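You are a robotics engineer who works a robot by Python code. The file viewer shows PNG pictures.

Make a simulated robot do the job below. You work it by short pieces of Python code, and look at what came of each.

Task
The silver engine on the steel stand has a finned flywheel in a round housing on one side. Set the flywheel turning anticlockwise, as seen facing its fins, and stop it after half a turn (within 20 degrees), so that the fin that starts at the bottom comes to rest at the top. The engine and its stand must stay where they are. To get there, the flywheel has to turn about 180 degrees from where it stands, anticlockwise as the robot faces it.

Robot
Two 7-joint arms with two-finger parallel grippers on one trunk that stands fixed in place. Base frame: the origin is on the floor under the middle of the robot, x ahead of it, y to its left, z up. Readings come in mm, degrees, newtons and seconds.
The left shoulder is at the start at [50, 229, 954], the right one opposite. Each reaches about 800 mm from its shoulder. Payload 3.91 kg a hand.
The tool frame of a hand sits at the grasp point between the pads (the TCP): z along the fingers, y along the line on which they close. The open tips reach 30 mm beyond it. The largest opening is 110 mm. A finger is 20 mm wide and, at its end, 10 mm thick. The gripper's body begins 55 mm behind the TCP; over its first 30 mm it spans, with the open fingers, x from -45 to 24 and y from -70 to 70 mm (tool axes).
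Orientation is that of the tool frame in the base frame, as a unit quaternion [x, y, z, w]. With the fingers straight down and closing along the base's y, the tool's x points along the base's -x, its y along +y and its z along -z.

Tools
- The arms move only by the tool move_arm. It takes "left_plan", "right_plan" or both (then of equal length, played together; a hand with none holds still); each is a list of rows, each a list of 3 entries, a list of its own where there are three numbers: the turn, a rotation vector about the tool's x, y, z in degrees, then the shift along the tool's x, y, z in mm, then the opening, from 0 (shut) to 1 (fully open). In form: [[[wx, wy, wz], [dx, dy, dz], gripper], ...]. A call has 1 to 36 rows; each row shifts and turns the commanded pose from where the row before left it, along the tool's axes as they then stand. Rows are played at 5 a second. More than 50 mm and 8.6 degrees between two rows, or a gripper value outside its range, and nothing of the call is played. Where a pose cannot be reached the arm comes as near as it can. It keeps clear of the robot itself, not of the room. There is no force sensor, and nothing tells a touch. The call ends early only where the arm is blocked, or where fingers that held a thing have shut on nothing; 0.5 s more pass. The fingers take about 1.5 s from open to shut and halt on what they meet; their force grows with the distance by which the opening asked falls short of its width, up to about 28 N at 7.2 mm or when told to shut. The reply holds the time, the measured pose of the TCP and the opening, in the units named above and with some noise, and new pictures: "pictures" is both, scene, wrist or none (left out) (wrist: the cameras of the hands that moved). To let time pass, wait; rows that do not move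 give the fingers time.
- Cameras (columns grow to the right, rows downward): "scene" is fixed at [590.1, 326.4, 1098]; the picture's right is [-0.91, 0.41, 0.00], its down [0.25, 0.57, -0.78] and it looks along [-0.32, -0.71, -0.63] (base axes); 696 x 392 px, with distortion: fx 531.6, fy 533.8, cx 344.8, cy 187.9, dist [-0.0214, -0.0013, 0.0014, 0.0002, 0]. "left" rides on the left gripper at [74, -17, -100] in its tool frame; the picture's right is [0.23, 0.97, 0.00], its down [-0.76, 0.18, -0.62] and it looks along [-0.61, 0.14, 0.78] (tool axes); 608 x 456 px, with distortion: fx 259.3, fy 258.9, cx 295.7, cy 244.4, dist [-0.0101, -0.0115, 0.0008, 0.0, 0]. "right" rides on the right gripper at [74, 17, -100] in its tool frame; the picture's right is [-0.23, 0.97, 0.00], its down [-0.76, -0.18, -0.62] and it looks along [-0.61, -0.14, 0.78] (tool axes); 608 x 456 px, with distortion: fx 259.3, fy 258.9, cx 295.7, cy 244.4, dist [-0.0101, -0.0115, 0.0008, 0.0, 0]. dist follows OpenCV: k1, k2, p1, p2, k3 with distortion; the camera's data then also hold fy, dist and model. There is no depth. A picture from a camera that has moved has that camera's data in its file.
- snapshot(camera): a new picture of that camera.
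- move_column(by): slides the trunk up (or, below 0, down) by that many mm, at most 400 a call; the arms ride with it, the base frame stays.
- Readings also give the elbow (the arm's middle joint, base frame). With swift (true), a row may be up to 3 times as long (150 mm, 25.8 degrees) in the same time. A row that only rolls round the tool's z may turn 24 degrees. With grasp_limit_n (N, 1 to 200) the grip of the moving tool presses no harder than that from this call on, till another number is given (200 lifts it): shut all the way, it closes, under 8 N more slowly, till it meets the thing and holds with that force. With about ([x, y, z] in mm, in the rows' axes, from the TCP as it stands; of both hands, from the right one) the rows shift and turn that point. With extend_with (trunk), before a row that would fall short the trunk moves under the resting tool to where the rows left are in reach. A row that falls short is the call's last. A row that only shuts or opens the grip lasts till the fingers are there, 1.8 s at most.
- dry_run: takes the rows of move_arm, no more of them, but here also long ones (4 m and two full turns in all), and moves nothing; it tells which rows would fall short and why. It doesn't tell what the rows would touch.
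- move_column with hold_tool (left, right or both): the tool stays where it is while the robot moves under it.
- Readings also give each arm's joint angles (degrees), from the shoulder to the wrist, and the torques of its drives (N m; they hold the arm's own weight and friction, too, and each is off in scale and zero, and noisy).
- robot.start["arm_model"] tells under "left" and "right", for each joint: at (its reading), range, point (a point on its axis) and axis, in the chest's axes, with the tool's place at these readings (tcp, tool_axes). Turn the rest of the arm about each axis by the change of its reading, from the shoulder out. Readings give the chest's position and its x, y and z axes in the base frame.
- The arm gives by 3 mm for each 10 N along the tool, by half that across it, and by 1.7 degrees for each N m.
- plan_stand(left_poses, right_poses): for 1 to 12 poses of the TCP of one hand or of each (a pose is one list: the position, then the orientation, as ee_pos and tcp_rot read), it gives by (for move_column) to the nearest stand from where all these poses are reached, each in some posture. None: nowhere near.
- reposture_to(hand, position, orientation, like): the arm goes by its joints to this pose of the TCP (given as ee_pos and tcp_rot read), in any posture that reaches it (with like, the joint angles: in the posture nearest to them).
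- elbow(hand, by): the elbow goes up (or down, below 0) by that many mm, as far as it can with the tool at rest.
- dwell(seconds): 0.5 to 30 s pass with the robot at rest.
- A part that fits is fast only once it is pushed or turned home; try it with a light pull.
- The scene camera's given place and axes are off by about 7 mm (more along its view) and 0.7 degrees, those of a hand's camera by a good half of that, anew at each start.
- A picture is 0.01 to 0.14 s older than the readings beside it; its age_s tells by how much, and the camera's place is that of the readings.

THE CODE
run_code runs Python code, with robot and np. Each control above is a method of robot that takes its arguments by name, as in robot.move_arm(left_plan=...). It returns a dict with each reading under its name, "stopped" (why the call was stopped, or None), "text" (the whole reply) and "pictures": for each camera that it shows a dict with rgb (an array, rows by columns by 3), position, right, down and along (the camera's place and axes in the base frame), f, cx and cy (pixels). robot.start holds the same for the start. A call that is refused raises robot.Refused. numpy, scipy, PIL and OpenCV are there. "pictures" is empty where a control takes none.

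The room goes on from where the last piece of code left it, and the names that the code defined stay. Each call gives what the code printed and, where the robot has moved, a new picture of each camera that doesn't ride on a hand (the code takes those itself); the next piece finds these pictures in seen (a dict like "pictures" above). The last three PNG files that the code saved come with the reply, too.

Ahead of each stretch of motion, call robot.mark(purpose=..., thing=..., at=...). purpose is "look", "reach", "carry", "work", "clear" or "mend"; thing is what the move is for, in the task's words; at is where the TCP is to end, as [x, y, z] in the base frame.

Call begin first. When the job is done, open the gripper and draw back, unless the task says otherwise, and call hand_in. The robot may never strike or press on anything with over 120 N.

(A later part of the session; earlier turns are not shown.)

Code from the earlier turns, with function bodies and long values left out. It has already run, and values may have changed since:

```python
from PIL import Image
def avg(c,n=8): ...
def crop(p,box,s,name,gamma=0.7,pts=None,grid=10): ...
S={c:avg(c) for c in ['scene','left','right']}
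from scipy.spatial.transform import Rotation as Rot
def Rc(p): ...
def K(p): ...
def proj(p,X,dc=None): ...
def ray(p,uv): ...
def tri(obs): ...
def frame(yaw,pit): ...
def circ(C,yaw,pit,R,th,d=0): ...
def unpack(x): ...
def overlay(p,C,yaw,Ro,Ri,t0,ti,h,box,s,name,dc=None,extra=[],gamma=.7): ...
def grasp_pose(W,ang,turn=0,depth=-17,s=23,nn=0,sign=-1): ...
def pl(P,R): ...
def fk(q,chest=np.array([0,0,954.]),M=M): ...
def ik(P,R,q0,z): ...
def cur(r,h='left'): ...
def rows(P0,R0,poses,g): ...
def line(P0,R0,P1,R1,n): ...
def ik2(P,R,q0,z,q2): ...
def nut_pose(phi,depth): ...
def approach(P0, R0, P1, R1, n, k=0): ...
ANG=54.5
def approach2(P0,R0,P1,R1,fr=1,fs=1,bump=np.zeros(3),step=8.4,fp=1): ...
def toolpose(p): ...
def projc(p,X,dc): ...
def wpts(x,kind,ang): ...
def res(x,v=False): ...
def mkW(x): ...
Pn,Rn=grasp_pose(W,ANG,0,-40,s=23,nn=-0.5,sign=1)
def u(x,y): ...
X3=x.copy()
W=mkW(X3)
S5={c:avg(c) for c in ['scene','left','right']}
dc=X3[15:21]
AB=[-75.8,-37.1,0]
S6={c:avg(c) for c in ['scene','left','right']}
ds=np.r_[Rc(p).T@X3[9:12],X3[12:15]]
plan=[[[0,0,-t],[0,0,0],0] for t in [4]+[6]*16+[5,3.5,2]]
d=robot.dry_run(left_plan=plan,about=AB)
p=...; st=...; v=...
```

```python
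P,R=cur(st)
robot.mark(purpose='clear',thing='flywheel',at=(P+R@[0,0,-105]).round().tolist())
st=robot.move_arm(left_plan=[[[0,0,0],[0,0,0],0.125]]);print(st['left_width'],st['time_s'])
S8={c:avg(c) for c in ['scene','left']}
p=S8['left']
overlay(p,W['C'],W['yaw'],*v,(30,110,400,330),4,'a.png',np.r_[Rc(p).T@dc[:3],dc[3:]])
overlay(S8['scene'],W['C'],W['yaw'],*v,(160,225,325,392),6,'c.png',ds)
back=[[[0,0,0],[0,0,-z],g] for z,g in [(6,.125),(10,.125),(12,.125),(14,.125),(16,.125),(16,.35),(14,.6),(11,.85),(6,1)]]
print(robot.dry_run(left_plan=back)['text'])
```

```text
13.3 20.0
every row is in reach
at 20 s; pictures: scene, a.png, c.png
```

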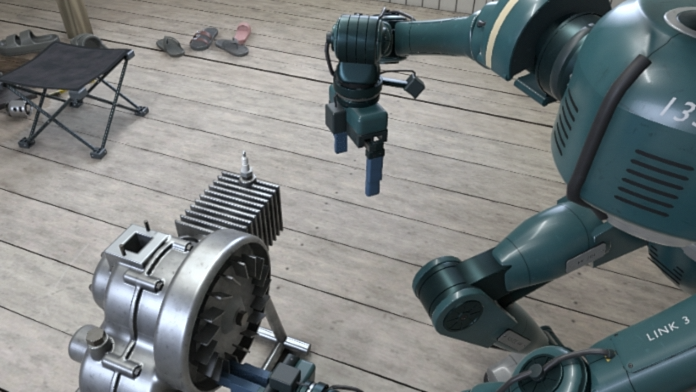

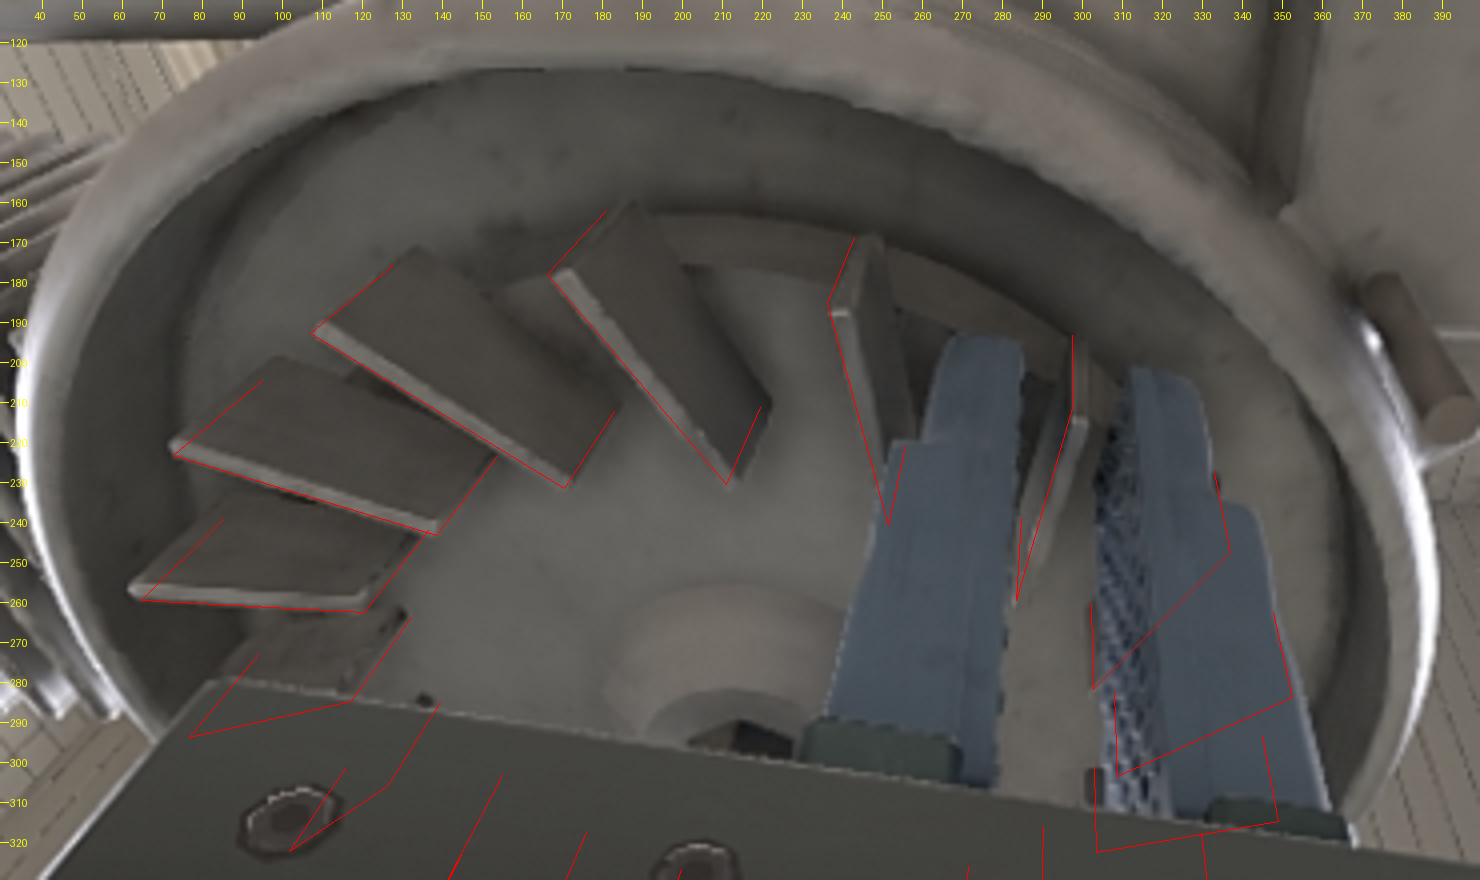

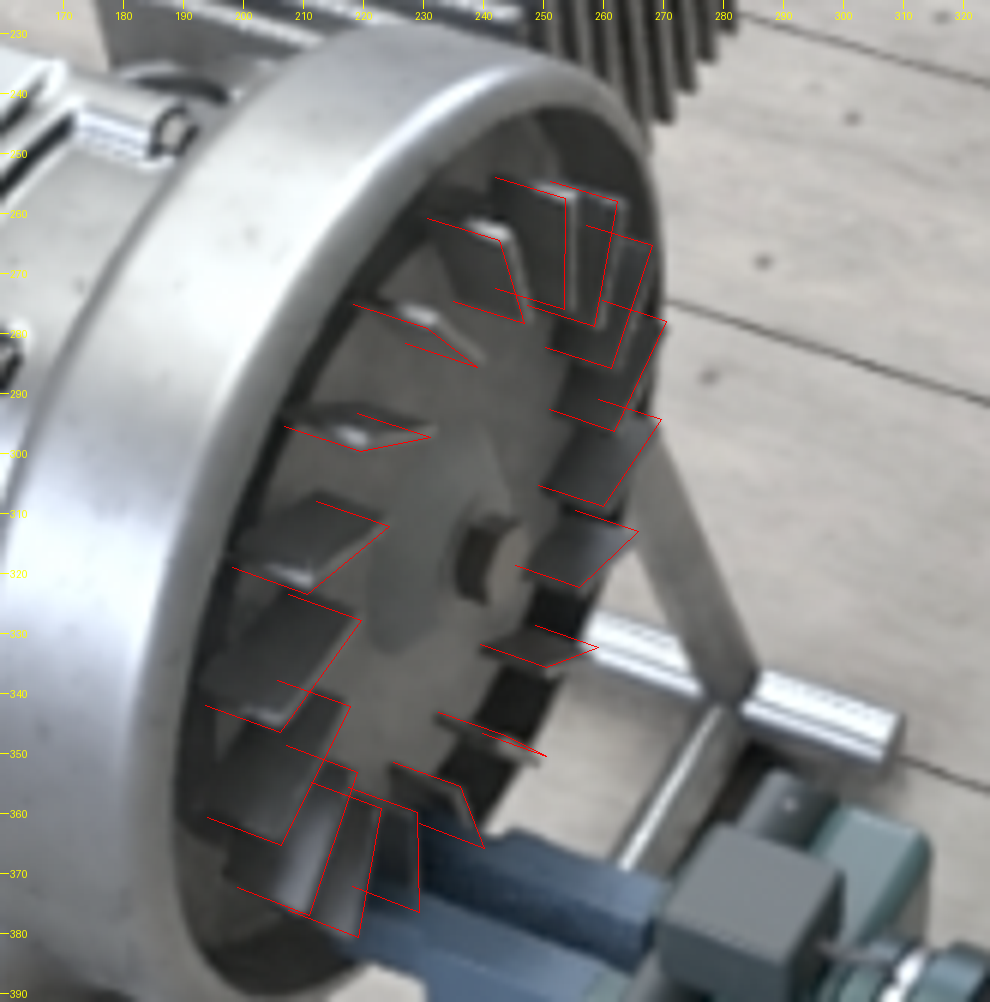

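```python
st=robot.move_arm(left_plan=back);print(st['text'])
S9={c:avg(c) for c in ['scene','left','right']}
overlay(S9['scene'],W['C'],W['yaw'],*v,(160,225,325,392),6,'c.png',ds)
crop(S9['left'],(0,0,608,456),2,'a.png',grid=0)
D=np.hstack([np.abs(S9['scene']['rgb']-s_['scene']['rgb'])[140:,50:330] for s_ in (S,S8)])
Image.fromarray(np.clip(D*4,0,255).astype(np.uint8)).resize((1400,630)).save('b.png')
```

```text
time_s: 22.3
left_ee_pos: [487.1, -60.6, 392.3]
left_tcp_rot: [0.337, 0.622, -0.2, 0.678]
left_width: 109.8
left_joint angles: [48.2, 13.3, -111.5, 66.0, -83.4, -47.7, 138.4]
left_joint torques: [11.41, -3.65, 4.53, 3.43, -0.62, -0.85, 0.22]
left_elbow: [276.5, 285.0, 596.2]
right_ee_pos: [306.8, -280.9, 627.4]
right_tcp_rot: [-0.001, 1.0, 0.0, -0.001]
right_width: 110.1
right_joint angles: [35.7, 65.3, -25.6, 136.7, 84.9, -113.0, 58.4]
right_joint torques: [7.55, 4.03, 6.88, 0.19, 0.09, 0.06, 0.12]
right_elbow: [144.9, -507.2, 702.6]
left joints allow a turn about the tool's z of: [320.0, -30.0]
trunk travel left (down, up): [-24.0, 479.0]
chest position: [0.7, -1.3, 804.7]
chest axes: [[1.0, 0.0, 0.0], [0.0, 1.0, 0.0], [0.0, 0.0, 1.0]]
at 22 s; pictures: scene, c.png, a.png, b.png
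```

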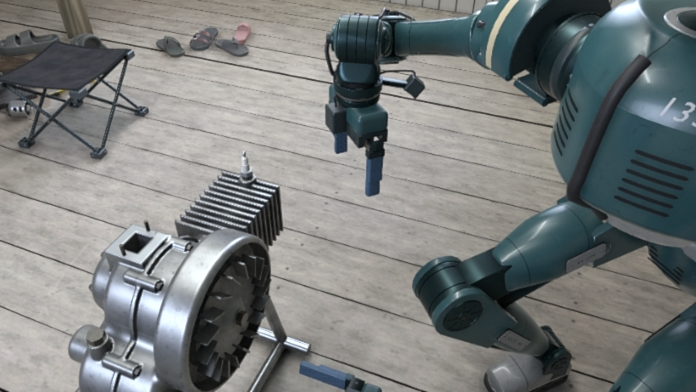

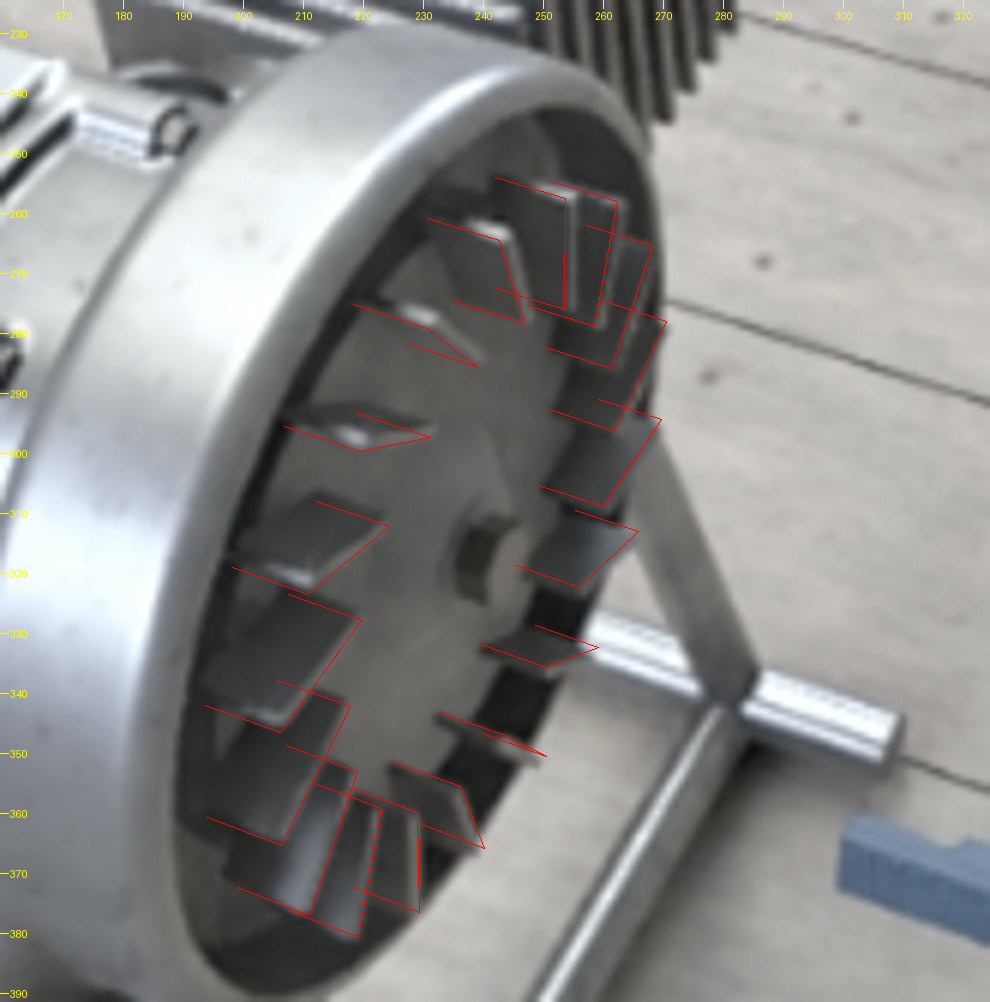

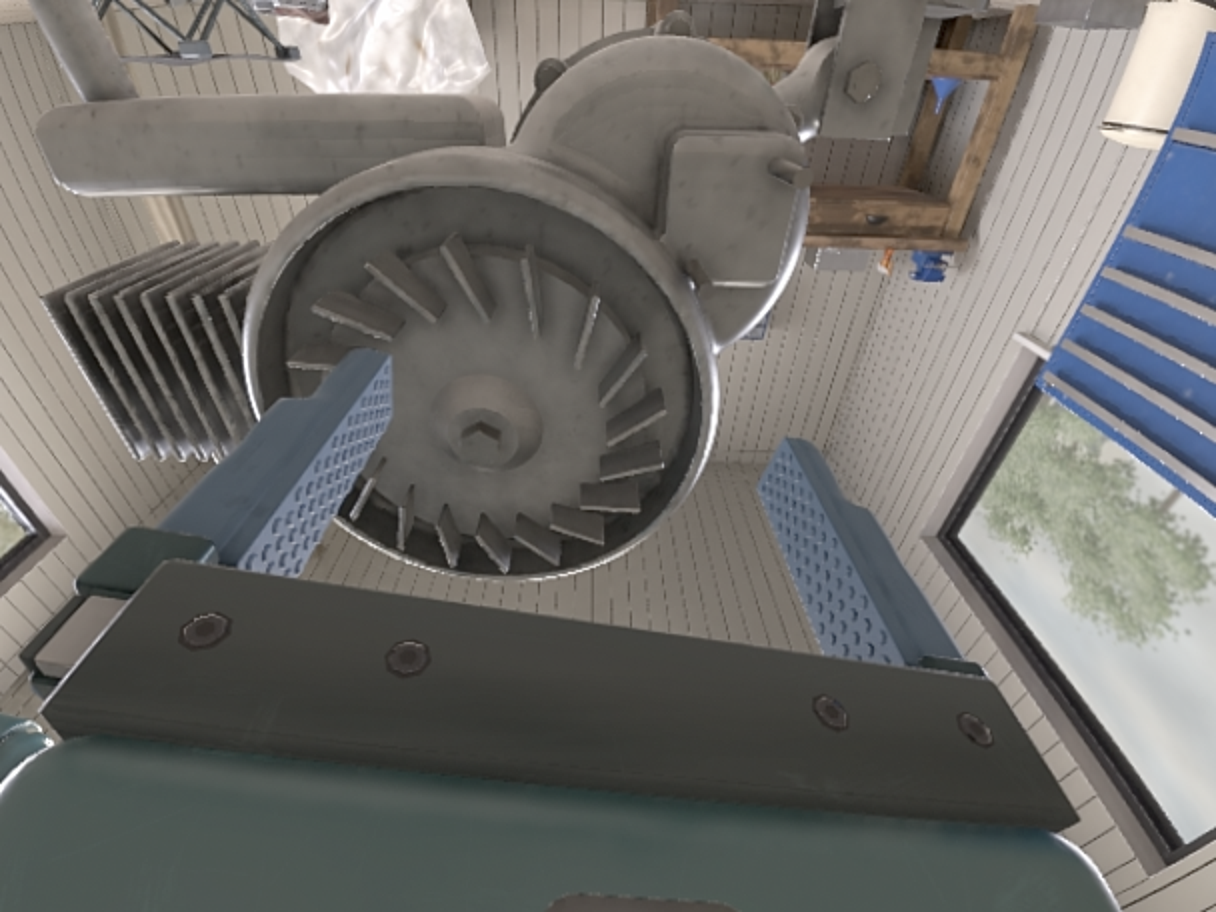

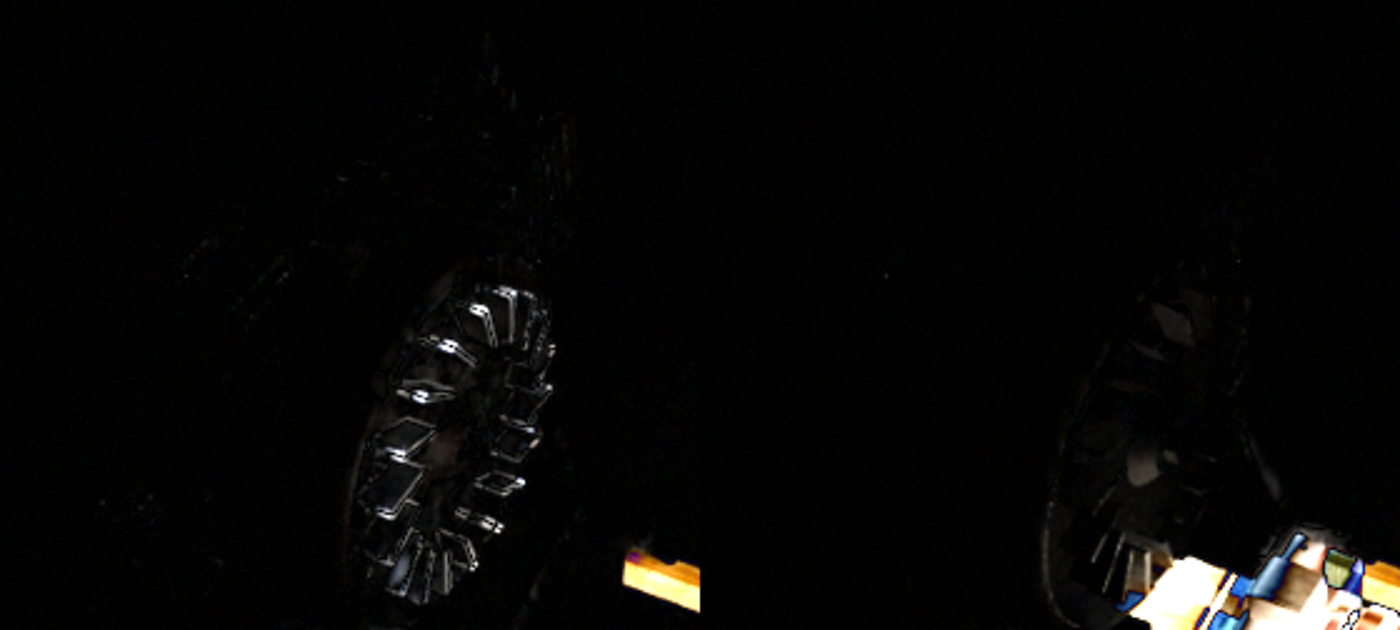

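Request:
hand_in()

```text
Handed in.
```

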